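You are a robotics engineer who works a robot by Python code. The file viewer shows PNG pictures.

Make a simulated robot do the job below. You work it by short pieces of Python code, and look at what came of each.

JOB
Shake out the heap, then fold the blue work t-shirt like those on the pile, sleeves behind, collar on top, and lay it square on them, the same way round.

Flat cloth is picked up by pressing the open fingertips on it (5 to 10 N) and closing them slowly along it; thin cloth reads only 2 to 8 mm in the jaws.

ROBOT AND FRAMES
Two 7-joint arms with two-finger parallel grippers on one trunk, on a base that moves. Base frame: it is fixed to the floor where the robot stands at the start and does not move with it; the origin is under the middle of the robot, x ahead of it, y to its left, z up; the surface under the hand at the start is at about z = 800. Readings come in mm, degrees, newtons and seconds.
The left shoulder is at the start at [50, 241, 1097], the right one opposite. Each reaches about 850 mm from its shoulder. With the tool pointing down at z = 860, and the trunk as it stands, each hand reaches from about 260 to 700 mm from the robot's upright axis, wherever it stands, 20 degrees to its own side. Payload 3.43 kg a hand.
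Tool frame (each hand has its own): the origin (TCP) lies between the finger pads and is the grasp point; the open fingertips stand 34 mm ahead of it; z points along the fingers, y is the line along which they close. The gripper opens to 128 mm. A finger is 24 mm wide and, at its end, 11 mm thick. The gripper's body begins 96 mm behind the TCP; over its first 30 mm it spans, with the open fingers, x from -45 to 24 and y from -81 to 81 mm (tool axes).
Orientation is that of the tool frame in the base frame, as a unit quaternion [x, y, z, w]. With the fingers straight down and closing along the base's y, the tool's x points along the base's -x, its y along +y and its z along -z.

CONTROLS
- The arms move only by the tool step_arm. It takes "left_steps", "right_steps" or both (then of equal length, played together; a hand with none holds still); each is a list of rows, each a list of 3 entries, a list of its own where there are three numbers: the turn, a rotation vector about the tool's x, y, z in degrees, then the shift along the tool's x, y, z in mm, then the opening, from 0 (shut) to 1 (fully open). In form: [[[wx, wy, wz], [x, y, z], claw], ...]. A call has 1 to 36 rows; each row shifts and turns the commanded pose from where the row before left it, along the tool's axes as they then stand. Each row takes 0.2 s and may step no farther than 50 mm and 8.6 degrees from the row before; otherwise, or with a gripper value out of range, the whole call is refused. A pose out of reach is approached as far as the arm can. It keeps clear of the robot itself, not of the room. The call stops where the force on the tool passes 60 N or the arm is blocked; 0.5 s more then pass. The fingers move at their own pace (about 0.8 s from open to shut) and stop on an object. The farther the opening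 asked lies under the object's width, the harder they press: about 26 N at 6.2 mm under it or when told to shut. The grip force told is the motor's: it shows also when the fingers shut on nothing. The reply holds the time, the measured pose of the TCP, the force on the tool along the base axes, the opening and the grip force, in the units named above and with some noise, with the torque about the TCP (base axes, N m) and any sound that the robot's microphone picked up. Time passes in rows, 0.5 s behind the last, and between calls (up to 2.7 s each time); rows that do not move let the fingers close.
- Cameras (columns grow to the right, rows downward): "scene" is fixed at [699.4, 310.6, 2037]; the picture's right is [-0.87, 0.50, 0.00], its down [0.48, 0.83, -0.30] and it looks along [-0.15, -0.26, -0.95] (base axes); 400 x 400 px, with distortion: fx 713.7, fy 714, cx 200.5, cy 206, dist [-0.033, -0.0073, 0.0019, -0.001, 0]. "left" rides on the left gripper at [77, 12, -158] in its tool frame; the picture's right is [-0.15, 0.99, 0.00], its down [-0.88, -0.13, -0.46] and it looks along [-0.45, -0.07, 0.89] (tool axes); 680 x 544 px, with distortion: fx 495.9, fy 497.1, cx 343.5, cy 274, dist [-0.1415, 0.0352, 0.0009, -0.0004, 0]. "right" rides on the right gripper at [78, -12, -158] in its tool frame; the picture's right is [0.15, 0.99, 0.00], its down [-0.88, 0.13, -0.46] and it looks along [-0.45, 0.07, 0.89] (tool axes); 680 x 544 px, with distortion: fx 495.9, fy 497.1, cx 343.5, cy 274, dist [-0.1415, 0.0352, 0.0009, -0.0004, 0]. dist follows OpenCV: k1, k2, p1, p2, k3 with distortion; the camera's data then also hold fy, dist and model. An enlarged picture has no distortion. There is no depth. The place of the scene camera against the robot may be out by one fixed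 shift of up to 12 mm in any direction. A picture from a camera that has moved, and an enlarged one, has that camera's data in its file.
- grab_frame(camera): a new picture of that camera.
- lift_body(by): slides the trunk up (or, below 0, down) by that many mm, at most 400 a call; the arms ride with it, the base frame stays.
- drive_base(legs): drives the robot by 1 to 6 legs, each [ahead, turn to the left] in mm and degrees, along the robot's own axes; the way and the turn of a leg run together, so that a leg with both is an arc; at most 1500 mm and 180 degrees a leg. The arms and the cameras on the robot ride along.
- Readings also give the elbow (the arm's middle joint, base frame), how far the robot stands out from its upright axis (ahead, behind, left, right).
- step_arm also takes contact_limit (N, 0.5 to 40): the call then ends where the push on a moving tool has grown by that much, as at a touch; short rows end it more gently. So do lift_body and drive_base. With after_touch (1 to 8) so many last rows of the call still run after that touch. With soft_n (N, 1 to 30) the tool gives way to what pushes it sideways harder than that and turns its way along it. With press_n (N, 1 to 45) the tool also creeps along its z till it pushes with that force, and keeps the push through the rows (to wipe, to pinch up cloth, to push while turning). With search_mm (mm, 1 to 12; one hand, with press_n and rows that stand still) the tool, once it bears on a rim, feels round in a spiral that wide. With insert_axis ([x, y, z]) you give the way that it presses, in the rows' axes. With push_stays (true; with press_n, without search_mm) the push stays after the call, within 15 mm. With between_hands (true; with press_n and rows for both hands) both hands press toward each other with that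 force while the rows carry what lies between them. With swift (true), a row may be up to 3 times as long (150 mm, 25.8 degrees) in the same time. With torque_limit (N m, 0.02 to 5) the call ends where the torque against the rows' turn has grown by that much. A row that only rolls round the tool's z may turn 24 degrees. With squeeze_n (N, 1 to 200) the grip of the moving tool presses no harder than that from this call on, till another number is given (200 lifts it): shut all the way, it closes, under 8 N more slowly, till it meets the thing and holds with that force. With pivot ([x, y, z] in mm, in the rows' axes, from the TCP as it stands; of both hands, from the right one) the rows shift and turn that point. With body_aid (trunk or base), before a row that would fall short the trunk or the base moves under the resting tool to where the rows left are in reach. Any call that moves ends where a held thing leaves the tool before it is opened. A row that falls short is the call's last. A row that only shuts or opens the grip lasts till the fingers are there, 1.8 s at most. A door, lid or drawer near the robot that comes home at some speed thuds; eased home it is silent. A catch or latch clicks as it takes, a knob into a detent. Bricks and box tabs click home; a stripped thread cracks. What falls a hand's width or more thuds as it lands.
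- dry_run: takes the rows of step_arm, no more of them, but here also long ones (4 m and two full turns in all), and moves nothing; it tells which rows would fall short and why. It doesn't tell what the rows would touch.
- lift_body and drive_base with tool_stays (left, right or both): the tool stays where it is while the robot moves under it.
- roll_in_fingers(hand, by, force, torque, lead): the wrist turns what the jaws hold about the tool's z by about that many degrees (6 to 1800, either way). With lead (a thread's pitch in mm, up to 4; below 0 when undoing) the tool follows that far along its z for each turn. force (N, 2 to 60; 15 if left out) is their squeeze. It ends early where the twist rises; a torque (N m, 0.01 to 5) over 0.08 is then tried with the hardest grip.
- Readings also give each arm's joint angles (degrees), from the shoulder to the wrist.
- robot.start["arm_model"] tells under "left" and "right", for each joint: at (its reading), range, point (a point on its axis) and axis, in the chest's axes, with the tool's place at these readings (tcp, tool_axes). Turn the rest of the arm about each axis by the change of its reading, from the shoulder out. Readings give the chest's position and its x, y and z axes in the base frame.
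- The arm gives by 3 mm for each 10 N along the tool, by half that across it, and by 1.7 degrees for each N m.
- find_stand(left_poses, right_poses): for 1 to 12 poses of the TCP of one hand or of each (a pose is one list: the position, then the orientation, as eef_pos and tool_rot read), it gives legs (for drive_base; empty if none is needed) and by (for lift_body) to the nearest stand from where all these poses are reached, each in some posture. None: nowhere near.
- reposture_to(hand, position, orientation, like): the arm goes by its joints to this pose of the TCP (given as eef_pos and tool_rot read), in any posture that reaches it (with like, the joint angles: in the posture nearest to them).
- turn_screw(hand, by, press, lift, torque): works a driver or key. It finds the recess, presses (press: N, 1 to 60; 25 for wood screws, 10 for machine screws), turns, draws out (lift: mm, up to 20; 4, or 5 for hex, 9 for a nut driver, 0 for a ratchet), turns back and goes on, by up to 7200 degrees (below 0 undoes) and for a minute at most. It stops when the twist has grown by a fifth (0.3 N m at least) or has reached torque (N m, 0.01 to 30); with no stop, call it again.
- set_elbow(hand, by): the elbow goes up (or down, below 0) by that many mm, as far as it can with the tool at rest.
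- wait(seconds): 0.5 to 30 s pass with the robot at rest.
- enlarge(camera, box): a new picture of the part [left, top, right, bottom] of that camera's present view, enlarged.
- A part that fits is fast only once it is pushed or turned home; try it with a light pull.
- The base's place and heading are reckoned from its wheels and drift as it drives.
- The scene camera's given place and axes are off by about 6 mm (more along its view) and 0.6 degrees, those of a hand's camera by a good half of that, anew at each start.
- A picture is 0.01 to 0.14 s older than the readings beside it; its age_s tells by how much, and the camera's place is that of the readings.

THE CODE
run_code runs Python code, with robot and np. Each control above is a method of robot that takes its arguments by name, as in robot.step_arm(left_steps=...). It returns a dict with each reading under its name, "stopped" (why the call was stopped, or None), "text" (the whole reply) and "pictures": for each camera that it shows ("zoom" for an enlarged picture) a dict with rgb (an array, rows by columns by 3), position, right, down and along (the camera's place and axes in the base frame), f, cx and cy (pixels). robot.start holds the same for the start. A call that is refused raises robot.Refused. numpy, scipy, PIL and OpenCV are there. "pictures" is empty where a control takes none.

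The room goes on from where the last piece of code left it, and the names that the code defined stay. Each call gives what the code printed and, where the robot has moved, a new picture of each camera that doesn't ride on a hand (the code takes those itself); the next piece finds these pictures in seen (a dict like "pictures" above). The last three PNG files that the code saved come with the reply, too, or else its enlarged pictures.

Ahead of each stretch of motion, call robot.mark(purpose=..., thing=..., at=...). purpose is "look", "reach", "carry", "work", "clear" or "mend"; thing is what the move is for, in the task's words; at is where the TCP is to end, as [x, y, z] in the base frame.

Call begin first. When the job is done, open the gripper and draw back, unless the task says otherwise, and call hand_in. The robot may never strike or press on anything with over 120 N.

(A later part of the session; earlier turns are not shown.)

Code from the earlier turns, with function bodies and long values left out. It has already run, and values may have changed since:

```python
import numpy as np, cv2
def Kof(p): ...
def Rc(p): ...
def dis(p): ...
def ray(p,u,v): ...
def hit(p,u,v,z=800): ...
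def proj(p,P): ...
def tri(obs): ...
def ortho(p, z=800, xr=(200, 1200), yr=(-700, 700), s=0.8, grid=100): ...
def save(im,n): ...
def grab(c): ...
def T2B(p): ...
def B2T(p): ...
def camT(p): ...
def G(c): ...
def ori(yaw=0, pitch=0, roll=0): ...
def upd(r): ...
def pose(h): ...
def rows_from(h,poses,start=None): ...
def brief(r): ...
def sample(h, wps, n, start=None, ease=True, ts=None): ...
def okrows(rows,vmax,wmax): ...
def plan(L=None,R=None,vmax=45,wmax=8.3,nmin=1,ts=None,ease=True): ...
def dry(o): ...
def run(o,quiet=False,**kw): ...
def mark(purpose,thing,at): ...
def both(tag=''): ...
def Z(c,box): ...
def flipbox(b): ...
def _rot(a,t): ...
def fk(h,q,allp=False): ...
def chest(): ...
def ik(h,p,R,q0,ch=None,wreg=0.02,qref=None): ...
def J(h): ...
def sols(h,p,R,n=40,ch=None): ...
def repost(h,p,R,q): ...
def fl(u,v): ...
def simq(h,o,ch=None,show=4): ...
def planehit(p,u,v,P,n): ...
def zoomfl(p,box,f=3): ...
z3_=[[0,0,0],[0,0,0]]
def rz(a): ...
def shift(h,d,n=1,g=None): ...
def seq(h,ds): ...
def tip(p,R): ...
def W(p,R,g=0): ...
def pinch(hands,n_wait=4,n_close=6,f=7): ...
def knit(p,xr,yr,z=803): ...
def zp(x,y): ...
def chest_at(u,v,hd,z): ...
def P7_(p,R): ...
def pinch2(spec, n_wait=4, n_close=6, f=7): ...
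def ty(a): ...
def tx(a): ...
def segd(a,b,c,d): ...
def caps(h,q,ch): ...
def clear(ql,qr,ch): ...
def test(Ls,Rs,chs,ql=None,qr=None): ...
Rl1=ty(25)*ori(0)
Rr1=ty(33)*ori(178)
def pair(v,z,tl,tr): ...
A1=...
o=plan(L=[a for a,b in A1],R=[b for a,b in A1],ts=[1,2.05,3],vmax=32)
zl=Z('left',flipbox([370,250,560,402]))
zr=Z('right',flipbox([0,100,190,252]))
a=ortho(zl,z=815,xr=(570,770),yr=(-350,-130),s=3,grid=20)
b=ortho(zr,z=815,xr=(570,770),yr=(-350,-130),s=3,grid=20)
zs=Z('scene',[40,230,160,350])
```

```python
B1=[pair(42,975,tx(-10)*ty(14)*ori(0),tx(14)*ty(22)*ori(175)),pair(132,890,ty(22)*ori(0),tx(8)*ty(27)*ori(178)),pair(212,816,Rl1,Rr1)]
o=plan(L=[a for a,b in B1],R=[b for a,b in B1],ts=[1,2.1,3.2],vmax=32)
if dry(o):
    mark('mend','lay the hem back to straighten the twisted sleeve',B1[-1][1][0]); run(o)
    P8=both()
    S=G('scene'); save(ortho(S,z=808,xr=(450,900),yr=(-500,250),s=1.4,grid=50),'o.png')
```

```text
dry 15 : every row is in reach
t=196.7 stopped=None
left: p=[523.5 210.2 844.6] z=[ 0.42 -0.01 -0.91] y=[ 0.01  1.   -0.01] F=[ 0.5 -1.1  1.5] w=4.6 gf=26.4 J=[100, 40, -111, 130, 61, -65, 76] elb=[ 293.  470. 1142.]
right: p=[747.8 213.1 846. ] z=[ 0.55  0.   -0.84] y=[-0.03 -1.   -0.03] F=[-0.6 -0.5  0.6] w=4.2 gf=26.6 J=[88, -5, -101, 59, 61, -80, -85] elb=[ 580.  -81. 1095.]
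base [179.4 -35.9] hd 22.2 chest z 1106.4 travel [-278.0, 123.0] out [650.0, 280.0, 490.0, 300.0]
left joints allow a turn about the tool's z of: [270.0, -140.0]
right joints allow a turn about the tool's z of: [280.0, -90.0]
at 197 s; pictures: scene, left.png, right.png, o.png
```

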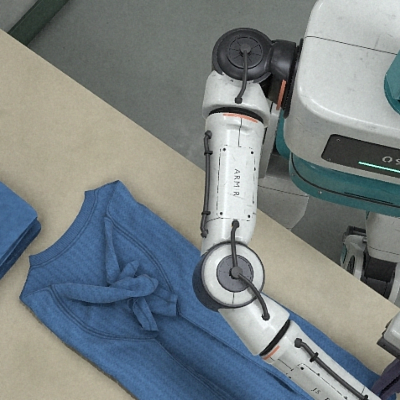

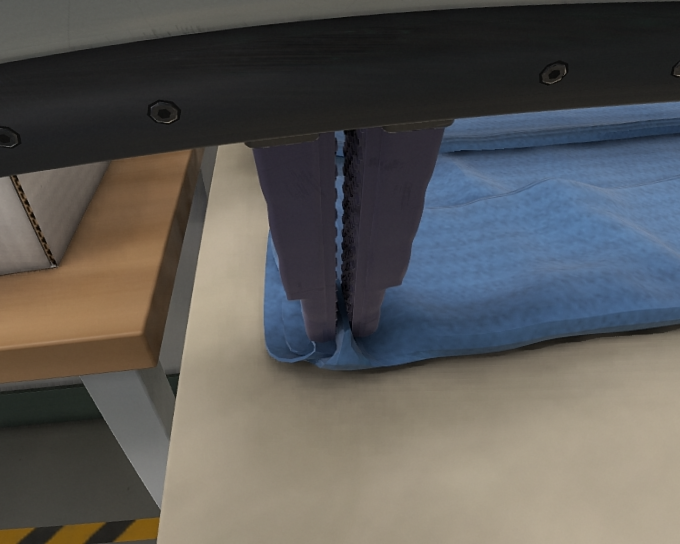

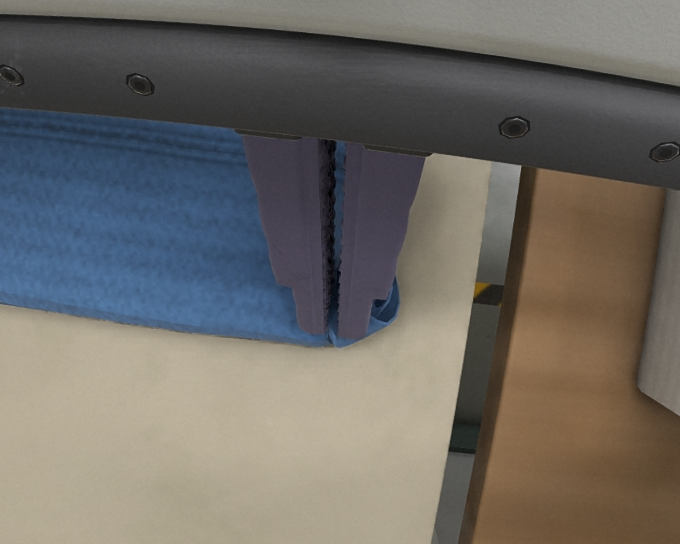

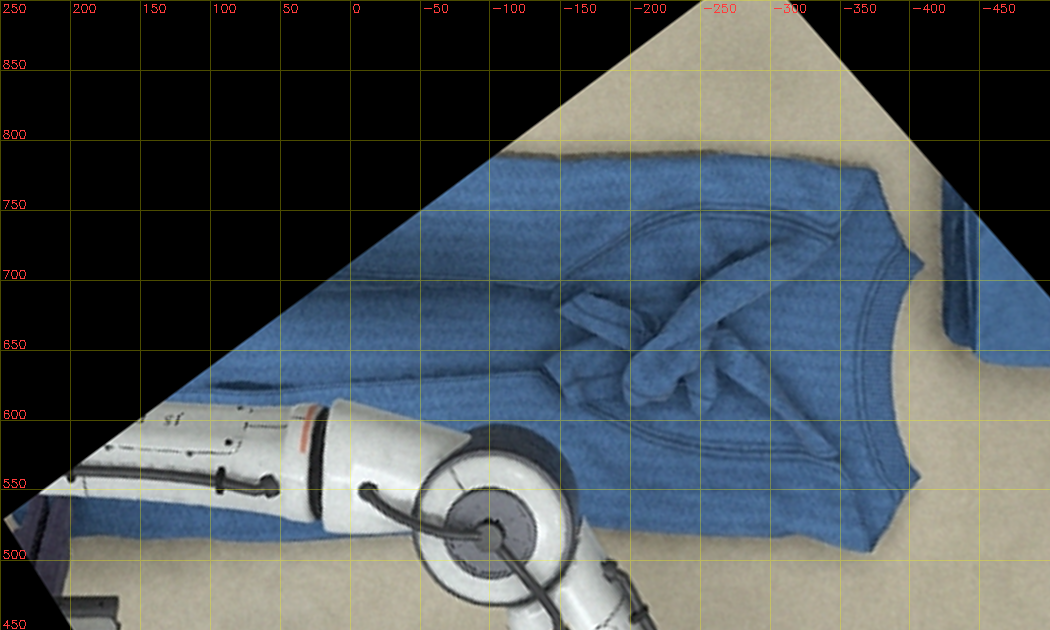

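```python
zs=Z('scene',[85,240,185,340]); save(cv2.resize(zs['rgb'],None,fx=2.2,fy=2.2,interpolation=cv2.INTER_CUBIC),'z3.png')
p_,R_=pose('right')
mark('mend','twisted far cuff of the blue t-shirt',[615,-215,925])
run({'right_steps':[z3_+[0.36],z3_+[0.36]]},quiet=True)
R=[(p_+np.array([-12,-4,42]),R_,0.36),W([690,20,905],ty(15)*ori(165),0.42),W([618,-212,895],ori(150),0.46)]
o=plan(R=R,ts=[1.6,6.5,12],vmax=44)
simq('right',o)
if dry(o):
    run(o); pr=G('right'); zr=Z('right',flipbox([190,260,490,500]))
    save(pr['rgb'][::-1,::-1].copy(),'right.png')
    a=ortho(zs,z=835,xr=(560,720),yr=(-300,-140),s=4,grid=20); b=ortho(pr,z=835,xr=(560,720),yr=(-300,-140),s=4,grid=20)
    save(np.hstack([a,b]),'o.png')
```

```text
right 3 [731. 202. 897.] [ 94.  -2. -97.  66.  65. -86. -84.] 0.0 [ 589.  -97. 1123.]
right 7 [697.  81. 933.] [ 97.  21. -90.  94.  77. -94. -75.] 0.0 [ 622. -218. 1141.]
right 11 [660. -58. 937.] [ 96.  47. -85. 115.  88. -97. -70.] 0.0 [ 602. -354. 1132.]
right 15 [ 629. -171.  933.] [ 96.  69. -83. 125.  96. -98. -75.] 0.0 [ 538. -455. 1121.]
right 17 [ 618. -212.  929.] [ 95.  78. -83. 126.  98. -99. -79.] 0.0 [ 504. -486. 1116.]
dry 18 : every row is in reach
t=201.8 stopped=None
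left: p=[523.5 210.4 844.8] z=[ 0.42 -0.01 -0.91] y=[ 0.01  1.   -0.01] F=[ 0.6 -0.4  1.2] w=4.6 gf=26.1 J=[100, 40, -111, 130, 61, -65, 76] elb=[ 293.  470. 1143.]
right: p=[ 618.4 -212.3  930. ] z=[ 0.  0. -1.] y=[-0.5  -0.87 -0.  ] F=[-0.1  2.1 -1.1] w=59.0 gf=0.2 J=[93, 78, -81, 126, 98, -99, -79] elb=[ 504. -486. 1116.]
base [179.5 -35.8] hd 22.2 chest z 1107.6 travel [-278.0, 123.0] out [440.0, 280.0, 490.0, 600.0]
right joints allow a turn about the tool's z of: [250.0, -90.0]
at 202 s; pictures: scene, z3.png, right.png, o.png
```

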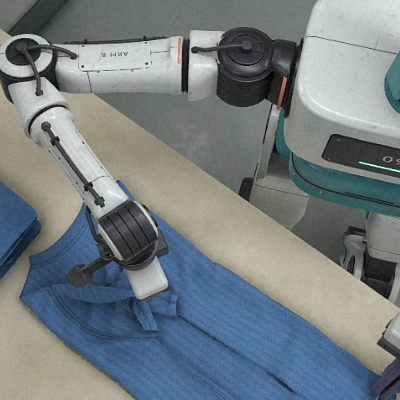

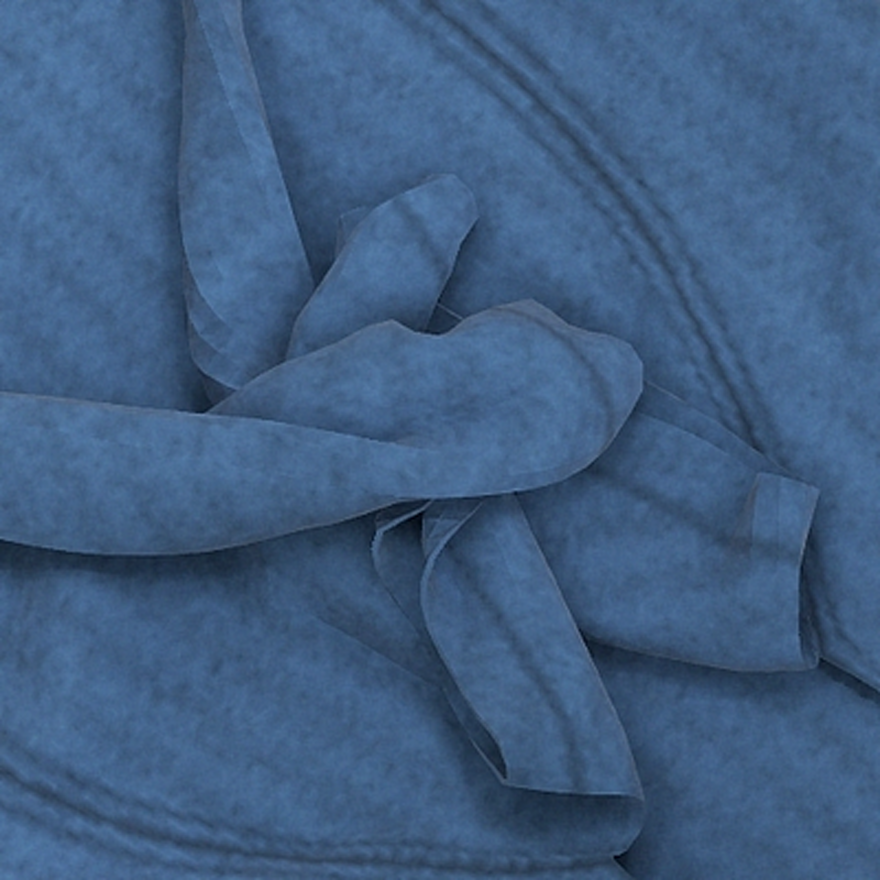

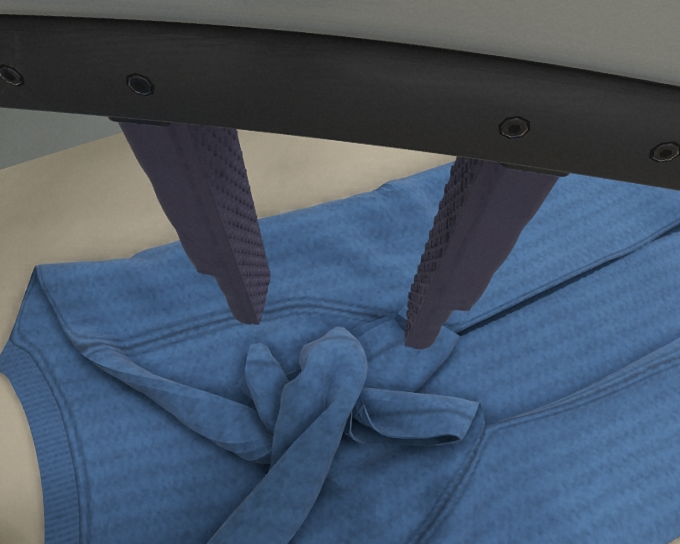

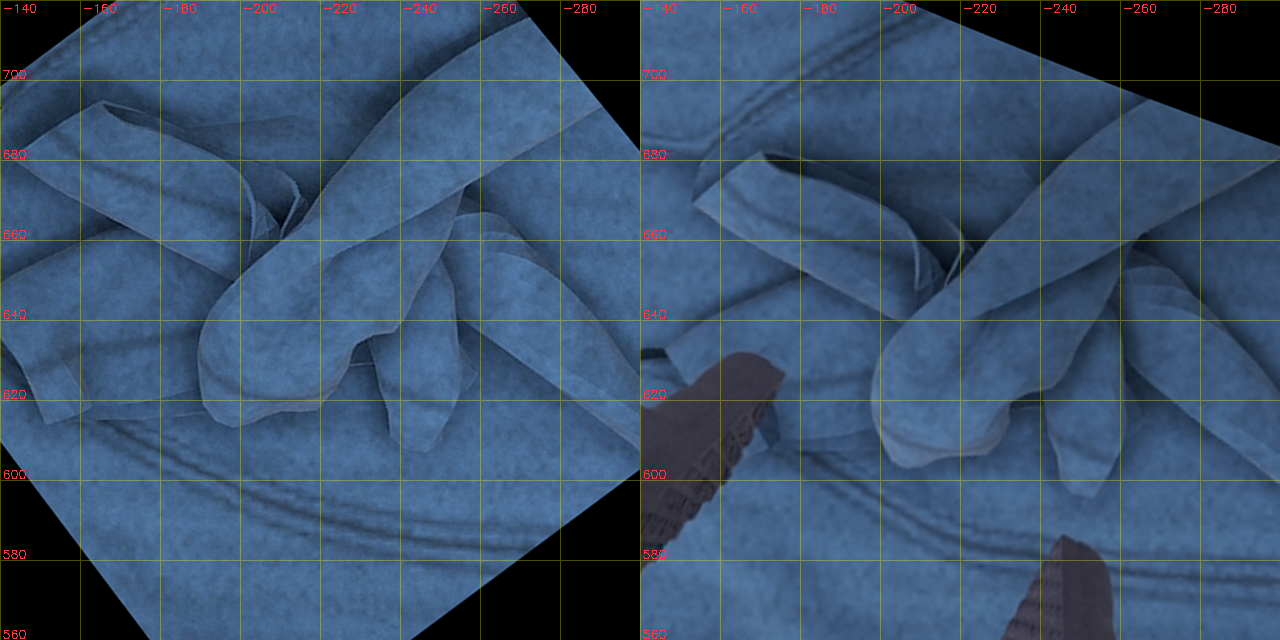

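```python
R=[W([619,-211,852],ori(164),0.35),W([619,-211,826],ori(166),0.34)]
o=plan(R=R,vmax=22)
o['right_steps']+=[z3_+[0.34],z3_+[0.17],z3_+[0.0],z3_+[0.0]]
mark('mend','twisted far cuff of the blue t-shirt',R[-1][0])
if dry(o):
    r=run(o); pr=G('right'); save(pr['rgb'][::-1,::-1].copy(),'right.png')
```

```text
dry 9 : every row is in reach
t=209.7 stopped=None
left: p=[523.5 210.3 844.9] z=[ 0.42 -0.01 -0.91] y=[ 0.01  1.   -0.01] F=[ 0.5 -0.6  1.3] w=4.6 gf=26.2 J=[100, 40, -111, 130, 61, -65, 76] elb=[ 293.  470. 1143.]
right: p=[ 619.9 -211.9  859.8] z=[-0. -0. -1.] y=[-0.25 -0.97  0.  ] F=[ 1.2 -0.6 -0.7] w=3.2 gf=26.5 J=[84, 78, -86, 127, 88, -90, -95] elb=[ 502. -487. 1101.]
base [179.5 -35.8] hd 22.2 chest z 1107.6 travel [-278.0, 123.0] out [440.0, 280.0, 490.0, 600.0]
left_mean force: [0.67, -0.13, 1.34]
right_mean force: [1.41, -0.1, -0.7]
right joints allow a turn about the tool's z of: [260.0, -70.0]
at 210 s; pictures: scene, right.png
```

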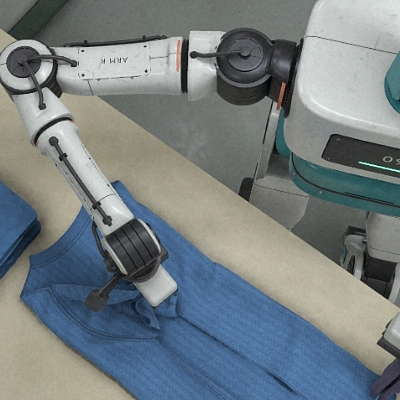

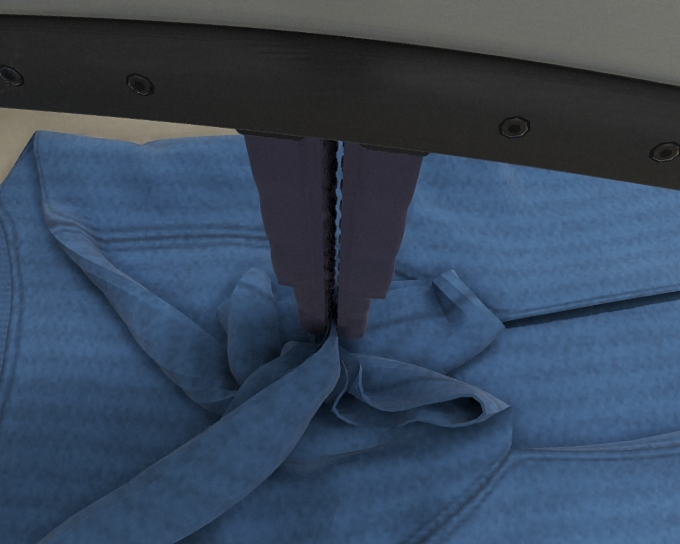

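```python
R=[W([645,-228,872],ori(115),0),W([668,-243,893],ori(45),0),W([676,-246,890],ori(-8),0)]
o=plan(R=R,vmax=25,wmax=8.4,ease=False)
if dry(o):
    mark('mend','twisted far cuff of the blue t-shirt',R[-1][0])
    r=run(o); pr=G('right'); save(pr['rgb'][::-1,::-1].copy(),'right.png')
    zs=Z('scene',[40,230,180,370]); save(cv2.resize(zs['rgb'],None,fx=2.2,fy=2.2,interpolation=cv2.INTER_CUBIC),'z3.png')
```

```text
dry 21 : every row is in reach
t=217.3 stopped=None
left: p=[523.5 210.3 844.9] z=[ 0.42 -0.01 -0.91] y=[ 0.01  1.   -0.01] F=[ 0.8 -0.4  1.1] w=4.6 gf=26.0 J=[100, 40, -111, 130, 61, -65, 76] elb=[ 293.  470. 1144.]
right: p=[ 676.  -245.5  924.2] z=[ 0.01 -0.   -1.  ] y=[ 0.14  0.99 -0.  ] F=[-0.5 -0.7 -1.2] w=3.2 gf=26.4 J=[91, 78, -81, 114, 94, -99, 66] elb=[ 503. -488. 1113.]
base [179.5 -35.8] hd 22.2 chest z 1109.1 travel [-278.0, 123.0] out [440.0, 280.0, 490.0, 600.0]
right joints allow a turn about the tool's z of: [100.0, -230.0]
at 217 s; pictures: scene, right.png, z3.png
```

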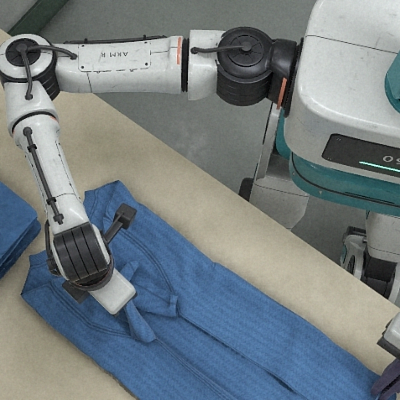

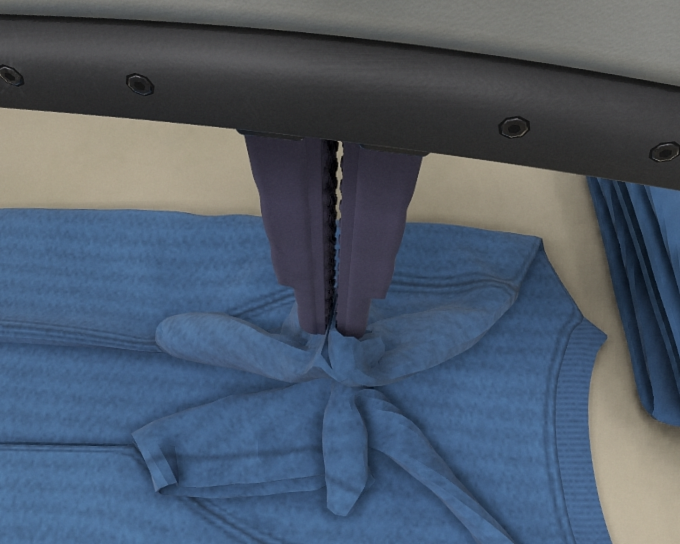

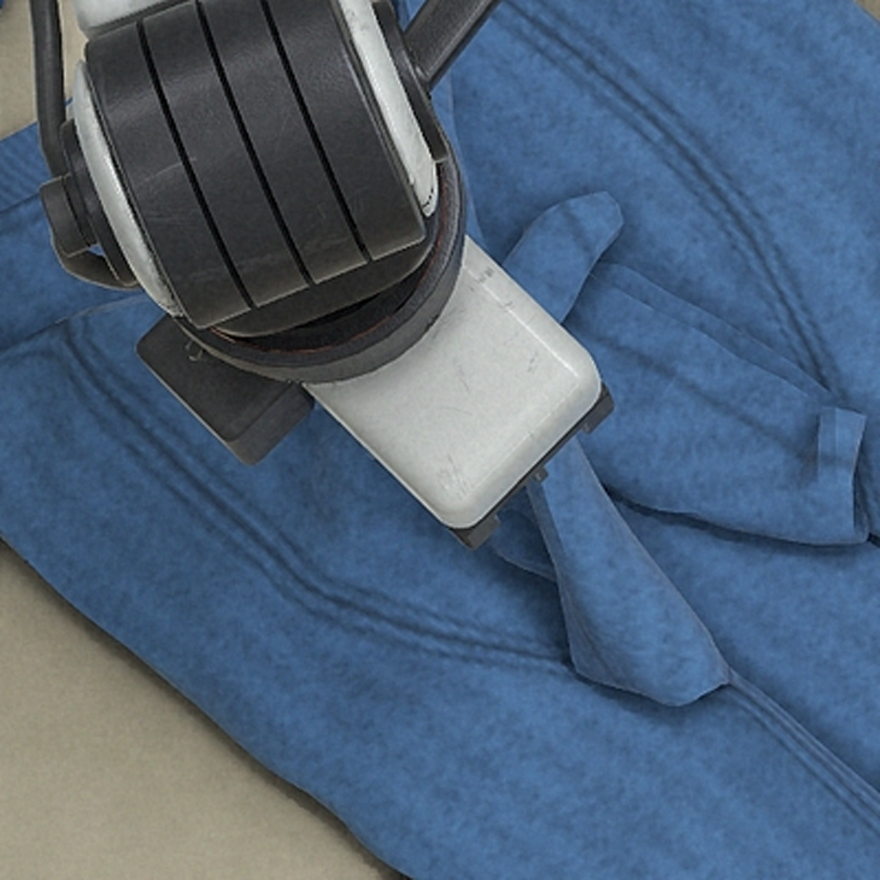

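```python
R=[W([660,-247,877],ori(-8),0),W([700,-249,850],ori(-8,6),0),W([738,-251,823],ori(-8,10),0)]
o=plan(R=R,vmax=22)
if dry(o):
    mark('mend','far sleeve of the blue t-shirt',R[-1][0])
    r=run(o); pr=G('right'); save(pr['rgb'][::-1,::-1].copy(),'right.png')
```

```text
dry 8 : every row is in reach
t=219.3 stopped=None
left: p=[523.4 210.2 844.9] z=[ 0.42 -0.01 -0.91] y=[ 0.01  1.   -0.01] F=[ 1.  -0.3  1.4] w=4.6 gf=26.2 J=[100, 40, -112, 130, 61, -65, 76] elb=[ 294.  470. 1145.]
right: p=[ 732.1 -250.2  855.6] z=[ 0.16 -0.02 -0.99] y=[0.13 0.99 0.01] F=[ 0.5 -0.3 -1.8] w=3.2 gf=25.8 J=[86, 77, -90, 111, 80, -83, 64] elb=[ 509. -483. 1103.]
base [179.5 -35.8] hd 22.2 chest z 1108.7 travel [-278.0, 123.0] out [470.0, 280.0, 490.0, 600.0]
right joints allow a turn about the tool's z of: [100.0, -230.0]
at 219 s; pictures: scene, right.png
```

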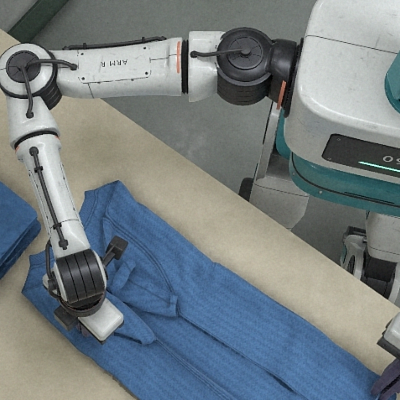

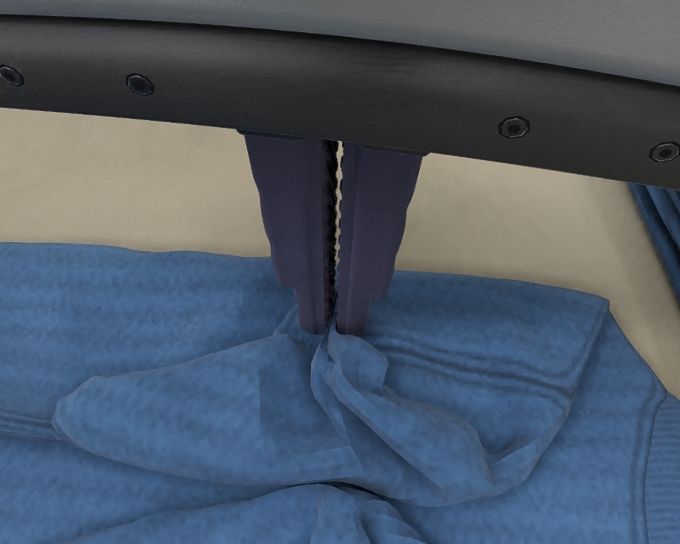

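```python
for yw in (0,178):
    y2=0 if yw==0 else 165
    Q=[pair(212,812,Rl1,ty(33)*ori(yw)),pair(40,975,tx(-10)*ty(14)*ori(0),tx(14)*ty(20)*ori(yw)),pair(-40,1045,tx(-22)*ty(8)*ori(0),tx(14)*ty(20)*ori(yw)),pair(-40,1045,tx(-22)*ty(8)*ori(0),tx(14)*ty(20)*ori(yw)),
       pair(-170,948,tx(-22)*ty(4)*ori(0),tx(14)*ty(6)*ori(y2)),pair(-300,836,tx(-22)*ty(4)*ori(0),tx(14)*ori(y2)),pair(-365,828,tx(-26)*ty(4)*ori(0),tx(12)*ori(y2))]
    print(yw); test([a for a,b in Q],[b for a,b in Q],[chest_at(179.5,-35.8,hd,1106) for hd in (22,22,22,-8,-8,-8,-8)],J('left'),np.array([88,-5,-101,59,61,-80,-85 if yw else 95.]))
```

```text
0
  [523. 212. 843.] [ 100.   40. -112.  131.   61.  -66.   78.] 0 | [  88.   -5. -102.   61.   60.  -80.   94.] 0 clear (41, 103)
  [ 529.   46. 1007.] [111.  15. -86. 111. 101. -79.  78.] 0 | [100.  39. -83.  98.  82. -86.  84.] 0 clear (48, 70)
  [ 532.  -27. 1076.] [111.   7. -77.  97. 112. -79.  75.] 0 | [107.  49. -78. 100.  90. -94.  76.] 0 clear (43, 74)
  [ 532.  -27. 1076.] [115.  40. -77. 123. 112. -82.  97.] 0 | [106.   4. -78.  63.  90. -85.  56.] 0 clear (43, 74)
  [ 535. -157.  979.] [105.  17. -87. 111.  97. -71. 105.] 0 | [ 96.  16. -79.  59.  96. -90.  37.] 0 clear (79, 84)
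  [ 535. -287.  867.] [ 94.  -7. -98.  87.  85. -62. 106.] 0 | [ 86.  24. -81.  48.  96. -89.  16.] 0 clear (60, 117)
  [ 535. -350.  858.] [ 91. -16. -98.  74.  84. -58. 102.] 0 | [ 86.  26. -82.  42.  95. -90.   7.] 0 clear (42, 141)
178
  [523. 212. 843.] [ 100.   40. -112.  131.   61.  -66.   78.] 0 | [  88.   -5. -101.   61.   60.  -80.  -84.] 0 clear (70, 103)
  [ 529.   46. 1007.] [111.  15. -86. 111. 101. -79.  78.] 0 | [100.  39. -83.  98.  82. -86. -94.] 0 clear (98, 70)
  [ 532.  -27. 1076.] [111.   7. -77.  97. 112. -79.  75.] 0 | [ 107.   49.  -78.  100.   90.  -94. -102.] 0 clear (91, 74)
  [ 532.  -27. 1076.] [115.  40. -77. 123. 112. -82.  97.] 0 | [ 106.    4.  -78.   63.   90.  -86. -122.] 0 clear (83, 74)
  [ 535. -157.  979.] [105.  17. -87. 111.  97. -71. 105.] 0 | [  96.   16.  -79.   59.   96.  -90. -128.] 0 clear (91, 84)
  [ 535. -287.  867.] [ 94.  -7. -98.  87.  85. -62. 106.] 0 | [  86.   24.  -81.   48.   96.  -89. -149.] 0 clear (60, 117)
  [ 535. -350.  858.] [ 91. -16. -98.  74.  84. -58. 102.] 0 | [  86.   26.  -82.   42.   95.  -90. -158.] 0 clear (43, 141)
at 219 s; pictures: none, as the robot has not moved
```

```python
p_,R_=pose('right'); Rr1=ty(30)*ori(0)
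mark('reach','far hem corner of the folded blue t-shirt',[750,215,865])
run({'right_steps':[z3_+[0.32],z3_+[0.32]]},quiet=True)
R=[(p_+np.array([0,2,45]),R_,0.34),W([755,0,895],ty(20)*ori(-3),0.38),W([762,200,865],Rr1,0.39),W([762,218,842],Rr1,0.39)]
o=plan(R=R,ts=[1.6,7,12,13.3],vmax=46)
if dry(o):
    run(o); pr=G('right'); save(pr['rgb'][::-1,::-1].copy(),'right.png')
    save(ortho(pr,z=808,xr=(660,840),yr=(140,320),s=3,grid=20),'o.png')
    zs=Z('scene',[10,170,230,390]); save(cv2.resize(zs['rgb'],None,fx=2.2,fy=2.2,interpolation=cv2.INTER_CUBIC),'z3.png')
```

```text
dry 22 : every row is in reach
t=225.3 stopped=None
left: p=[523.4 210.2 844.8] z=[ 0.42 -0.01 -0.91] y=[ 0.01  1.   -0.01] F=[ 1.1 -0.   0.9] w=4.6 gf=25.5 J=[101, 40, -111, 130, 62, -65, 76] elb=[ 293.  470. 1144.]
right: p=[746.5 217.6 873.3] z=[ 0.5  -0.   -0.87] y=[0.01 1.   0.  ] F=[ 0.6 -1.2 -0.7] w=50.0 gf=0.1 J=[90, -6, -95, 56, 63, -83, 88] elb=[ 579.  -78. 1101.]
base [179.5 -35.8] hd 22.2 chest z 1104.7 travel [-278.0, 123.0] out [660.0, 280.0, 490.0, 300.0]
right joints allow a turn about the tool's z of: [90.0, -260.0]
at 225 s; pictures: scene, right.png, o.png, z3.png
```

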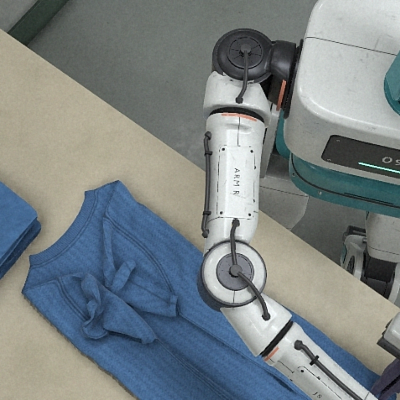

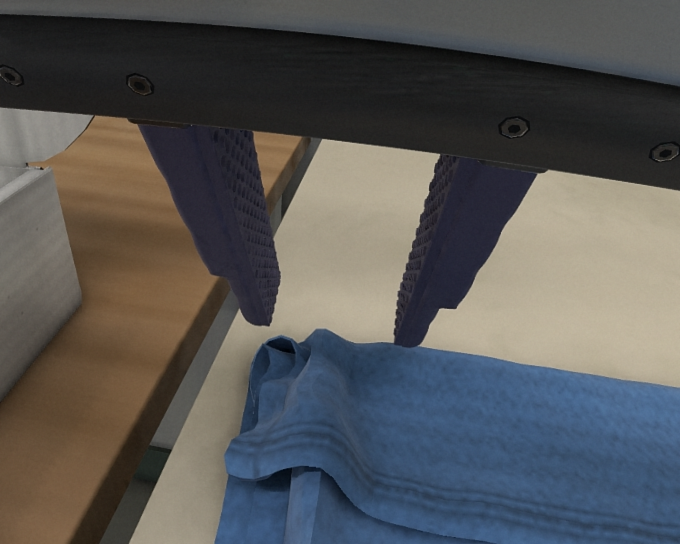

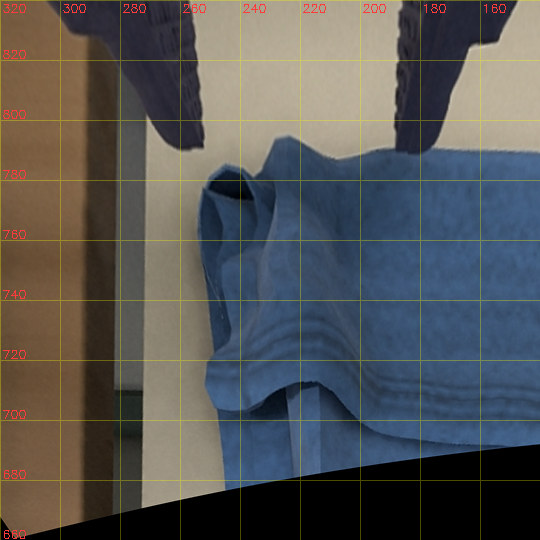

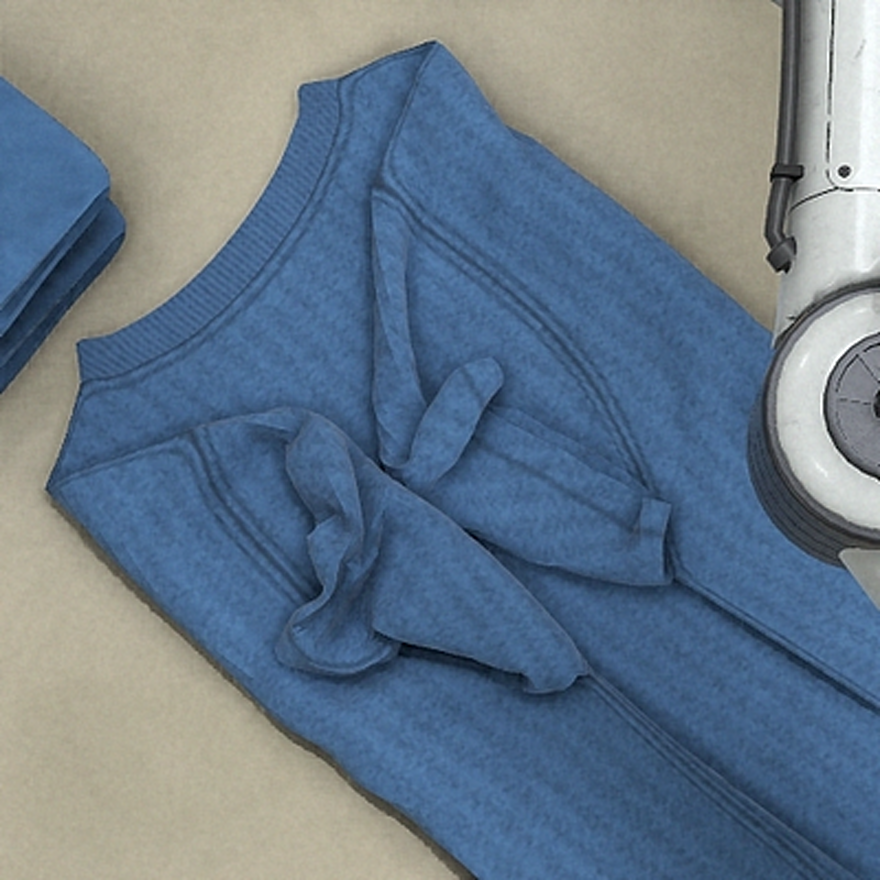

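```python
R=[W([763,219,817],Rr1,0.39)]
o=plan(R=R,vmax=16)
mark('reach','far hem corner of the folded blue t-shirt',R[0][0])
if dry(o):
    run(o,quiet=True); r=pinch2({'right':[0,-8,0]},f=8)
    pr=G('right'); save(pr['rgb'][::-1,::-1].copy(),'right.png')
```

```text
dry 2 : every row is in reach
t=228.5 stopped=None
left: p=[523.1 210.1 845.1] z=[ 0.42 -0.01 -0.91] y=[ 0.01  1.   -0.01] F=[ 1.3 -0.   0.9] w=4.6 gf=26.0 J=[101, 40, -111, 130, 62, -65, 76] elb=[ 293.  470. 1143.]
right: p=[753.5 212.5 839.3] z=[ 0.51  0.01 -0.86] y=[-0.    1.    0.01] F=[-0.8  2.6  5.9] w=8.4 gf=12.4 J=[86, -5, -96, 56, 59, -80, 88] elb=[ 581.  -82. 1081.]
base [179.5 -35.8] hd 22.2 chest z 1104.7 travel [-278.0, 123.0] out [660.0, 280.0, 490.0, 300.0]
right joints allow a turn about the tool's z of: [90.0, -260.0]
at 229 s; pictures: scene, right.png
```

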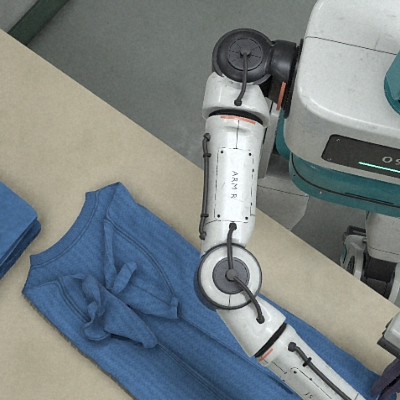

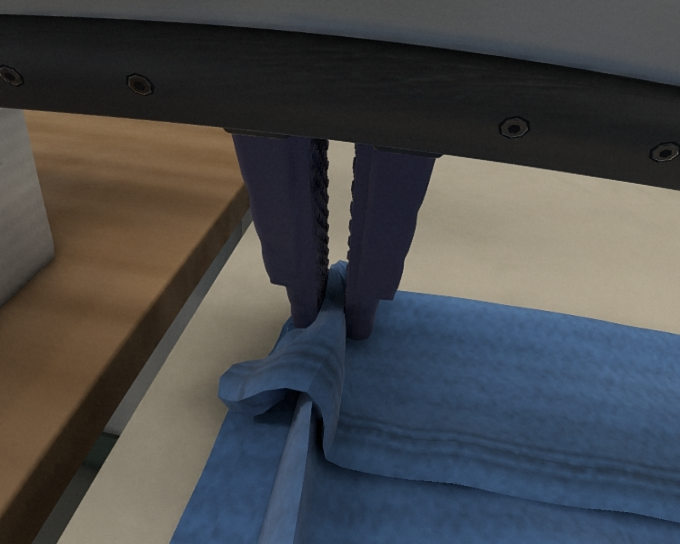

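```python
un,uf=537,769
A1=[pair(130,890,ty(22)*ori(0),tx(8)*ty(24)*ori(0)),pair(40,975,tx(-10)*ty(14)*ori(0),tx(14)*ty(18)*ori(0)),pair(-42,1045,tx(-22)*ty(8)*ori(0),tx(14)*ty(18)*ori(0))]
o=plan(L=[a for a,b in A1],R=[b for a,b in A1],ts=[1,2.05,3],vmax=32)
if dry(o):
    mark('work','fold the hem of the blue t-shirt up to the shoulders',A1[-1][1][0]); run(o,quiet=True)
    brief(robot.drive_base(legs=[[0,-30]],tool_stays='both'))
    P8=both()
    A2=[pair(-170,948,tx(-22)*ty(4)*ori(0),tx(14)*ty(8)*ori(0)),pair(-300,838,tx(-22)*ty(4)*ori(0),tx(14)*ty(2)*ori(0))]
    o=plan(L=[a for a,b in A2],R=[b for a,b in A2],ts=[1,2.05],vmax=30); dry(o)
```

```text
dry 14 : every row is in reach
t=237.1 stopped=None
left: p=[ 535.1  -27.8 1075.4] z=[ 0.14 -0.37 -0.92] y=[-0.01  0.93 -0.37] F=[0.8 1.3 1.4] w=4.6 gf=26.3 J=[116, 40, -79, 121, 112, -81, 95] elb=[ 505.  350. 1219.]
right: p=[ 759.7  -47.  1072. ] z=[ 0.3   0.23 -0.92] y=[-0.01  0.97  0.24] F=[ 2.2 -1.4 -1. ] w=7.2 gf=10.1 J=[104, 1, -76, 57, 89, -88, 52] elb=[ 494. -306. 1188.]
base [178.4 -34.4] hd -7.6 chest z 1106.8 travel [-278.0, 123.0] out [600.0, 280.0, 490.0, 300.0]
dry 14 : every row is in reach
at 238 s; pictures: scene, left.png, right.png
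```

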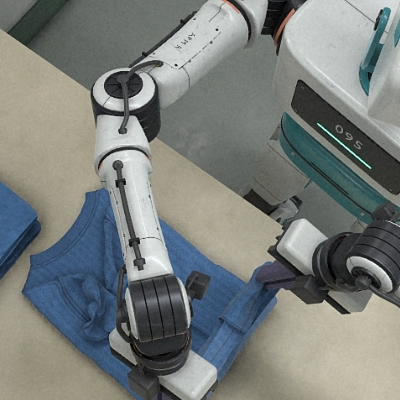

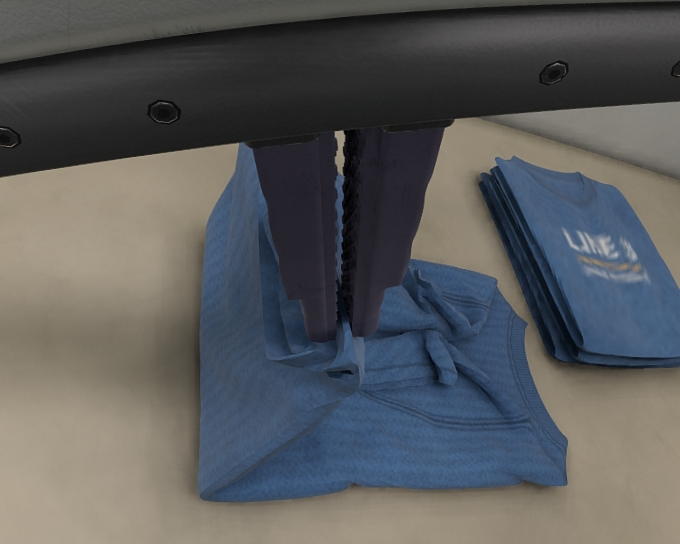

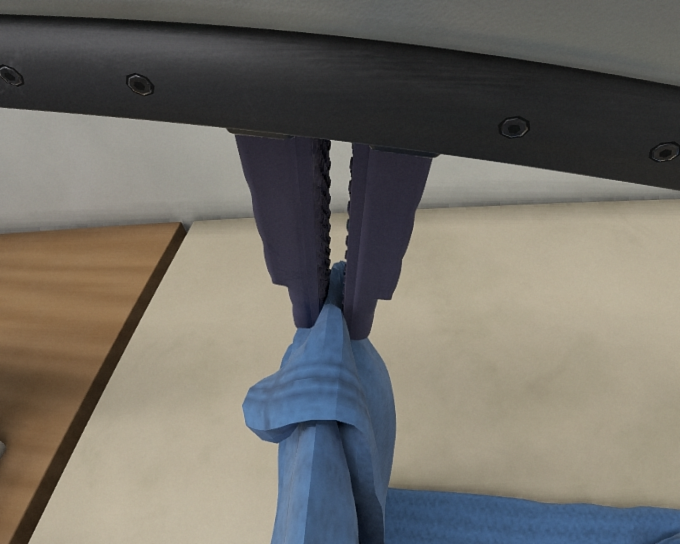

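```python
brief(robot.wait(seconds=0.5))
pl=G('left')
print('fold',hit(pl,*fl(199,494),808),'shoulders',hit(pl,*fl(566,486),805),hit(pl,*fl(497,278),808),'collar',hit(pl,*fl(567,440),804),hit(pl,*fl(527,323),804))
o=plan(L=[a for a,b in A2],R=[b for a,b in A2],ts=[1,2.05],vmax=30)
if dry(o):
    mark('work','fold the hem of the blue t-shirt up to the shoulders',A2[-1][1][0]); run(o)
    P8=both()
    S=G('scene'); save(ortho(S,z=815,xr=(450,900),yr=(-500,100),s=1.6,grid=50),'o.png')
```

```text
t=238.2 stopped=None
left: p=[ 535.1  -27.8 1075.3] z=[ 0.14 -0.37 -0.92] y=[-0.01  0.93 -0.37] F=[0.8 1.4 1.7] w=4.6 gf=26.2 J=[116, 40, -79, 121, 112, -81, 96] elb=[ 505.  350. 1219.]
right: p=[ 759.6  -47.1 1071.8] z=[ 0.3   0.23 -0.92] y=[-0.01  0.97  0.24] F=[ 2.3 -1.4 -1. ] w=7.2 gf=9.9 J=[104, 1, -76, 57, 89, -88, 52] elb=[ 494. -307. 1188.]
base [178.4 -34.4] hd -7.6 chest z 1106.8 travel [-278.0, 123.0] out [600.0, 280.0, 490.0, 300.0]
left_mean force: [0.04, 1.51, 1.47]
right_mean force: [2.74, -0.35, -1.0]
fold [517.89 -14.58 808.  ] shoulders [ 497.55 -381.71  805.  ] [ 758.77 -387.36  808.  ] collar [ 545.66 -407.44  804.  ] [ 695.51 -413.47  804.  ]
dry 14 : every row is in reach
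t=241.5 stopped=None
left: p=[ 534.1 -287.   869.7] z=[ 0.07 -0.37 -0.93] y=[-0.    0.93 -0.37] F=[0.  1.3 0.8] w=4.6 gf=25.8 J=[96, -8, -99, 86, 87, -60, 104] elb=[ 552.   96. 1134.]
right: p=[ 767.7 -308.5  871.4] z=[ 0.04  0.24 -0.97] y=[-0.    0.97  0.24] F=[ 0.6  1.7 -1.1] w=7.2 gf=10.2 J=[84, 25, -77, 50, 92, -88, 17] elb=[ 466. -430. 1081.]
base [178.4 -34.3] hd -7.6 chest z 1106.7 travel [-278.0, 123.0] out [670.0, 280.0, 300.0, 420.0]
left joints allow a turn about the tool's z of: [270.0, -70.0]
right joints allow a turn about the tool's z of: [150.0, -180.0]
at 242 s; pictures: scene, left.png, right.png, o.png
```

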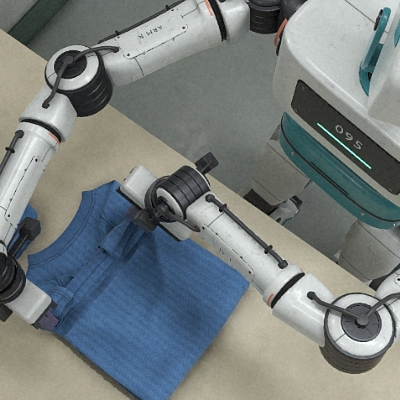

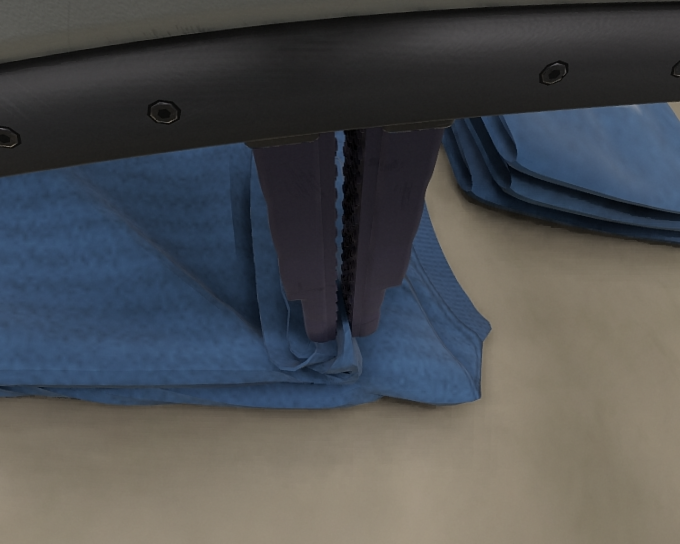

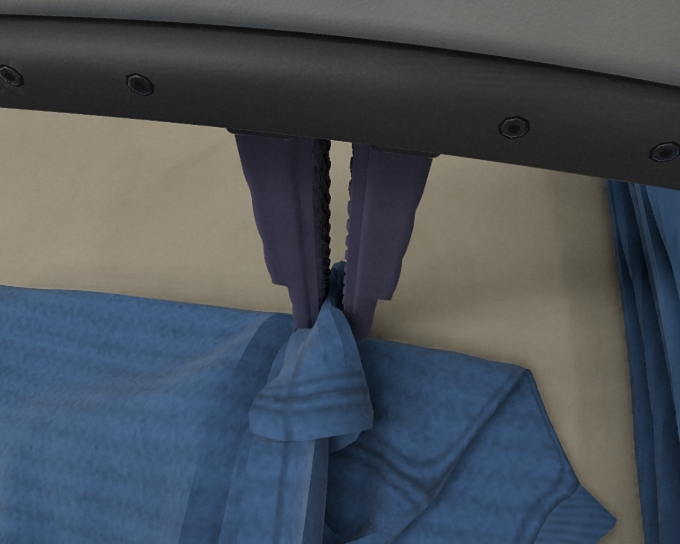

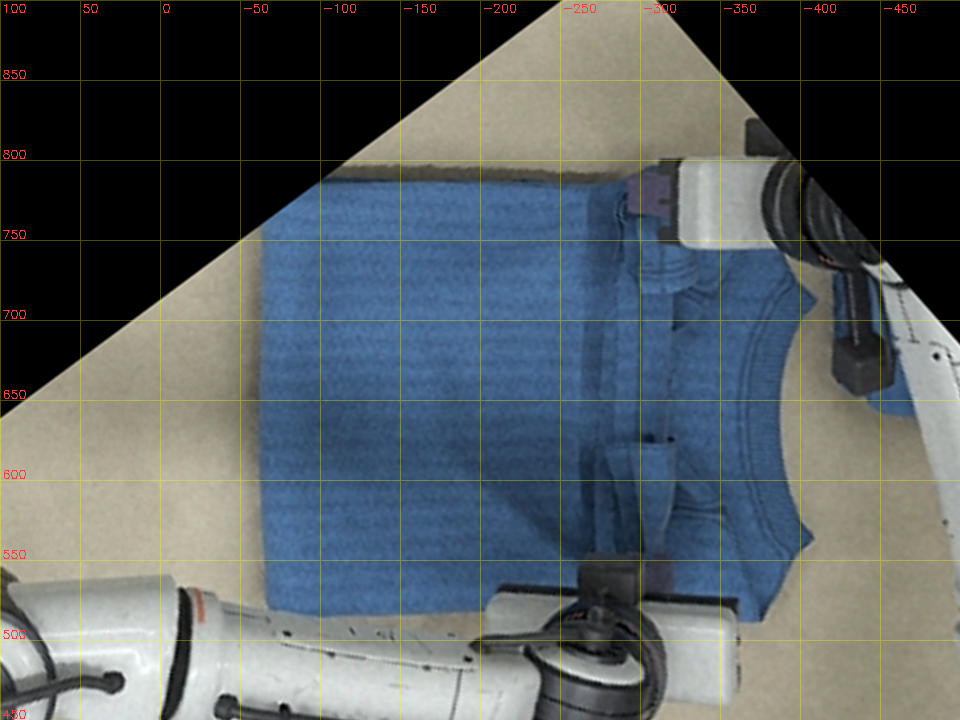

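```python
pl_,Rl_=pose('left'); pr_,Rr_=pose('right')
d=np.array([0,-4,-9.])
mark('clear','hem of the folded blue t-shirt',pr_+np.array([0,0,70]))
o={'left_steps':rows_from('left',[(pl_+d,Rl_,0),(pl_+d,Rl_,0.25),(pl_+d,Rl_,0.25)]),'right_steps':rows_from('right',[(pr_+d,Rr_,0),(pr_+d,Rr_,0.28),(pr_+d,Rr_,0.28)])}
run(o,quiet=True)
L=[(pl_+np.array([0,-6,40]),Rl_,0.28),W([540,-215,935],tx(-12)*ty(8)*ori(0),0.36)]
R=[(pr_+np.array([0,-14,40]),Rr_,0.3),W([745,-335,945],tx(8)*ty(10)*ori(25),0.36)]
o=plan(L=L,R=R,ts=[1.6,4.5],vmax=36)
if dry(o):
    run(o); P8=both()
    S=G('scene'); save(ortho(S,z=815,xr=(450,900),yr=(-500,100),s=1.6,grid=50),'o.png')
```

```text
dry 7 : every row is in reach
t=249.7 stopped=None
left: p=[ 535.8 -207.7  967.9] z=[ 0.14 -0.21 -0.97] y=[ 0.01  0.98 -0.21] F=[0.  0.1 0.4] w=44.6 gf=0.1 J=[109, 0, -92, 96, 98, -76, 104] elb=[ 547.  139. 1207.]
right: p=[ 738.5 -338.6  978.1] z=[ 0.17  0.13 -0.98] y=[-0.42  0.91  0.05] F=[ 1.4 -0.7 -1.8] w=45.2 gf=0.2 J=[93, 36, -76, 71, 89, -94, 3] elb=[ 432. -482. 1126.]
base [178.4 -34.4] hd -7.6 chest z 1106.3 travel [-278.0, 123.0] out [640.0, 280.0, 290.0, 480.0]
left joints allow a turn about the tool's z of: [270.0, -70.0]
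right joints allow a turn about the tool's z of: [170.0, -170.0]
at 250 s; pictures: scene, left.png, right.png, o.png
```

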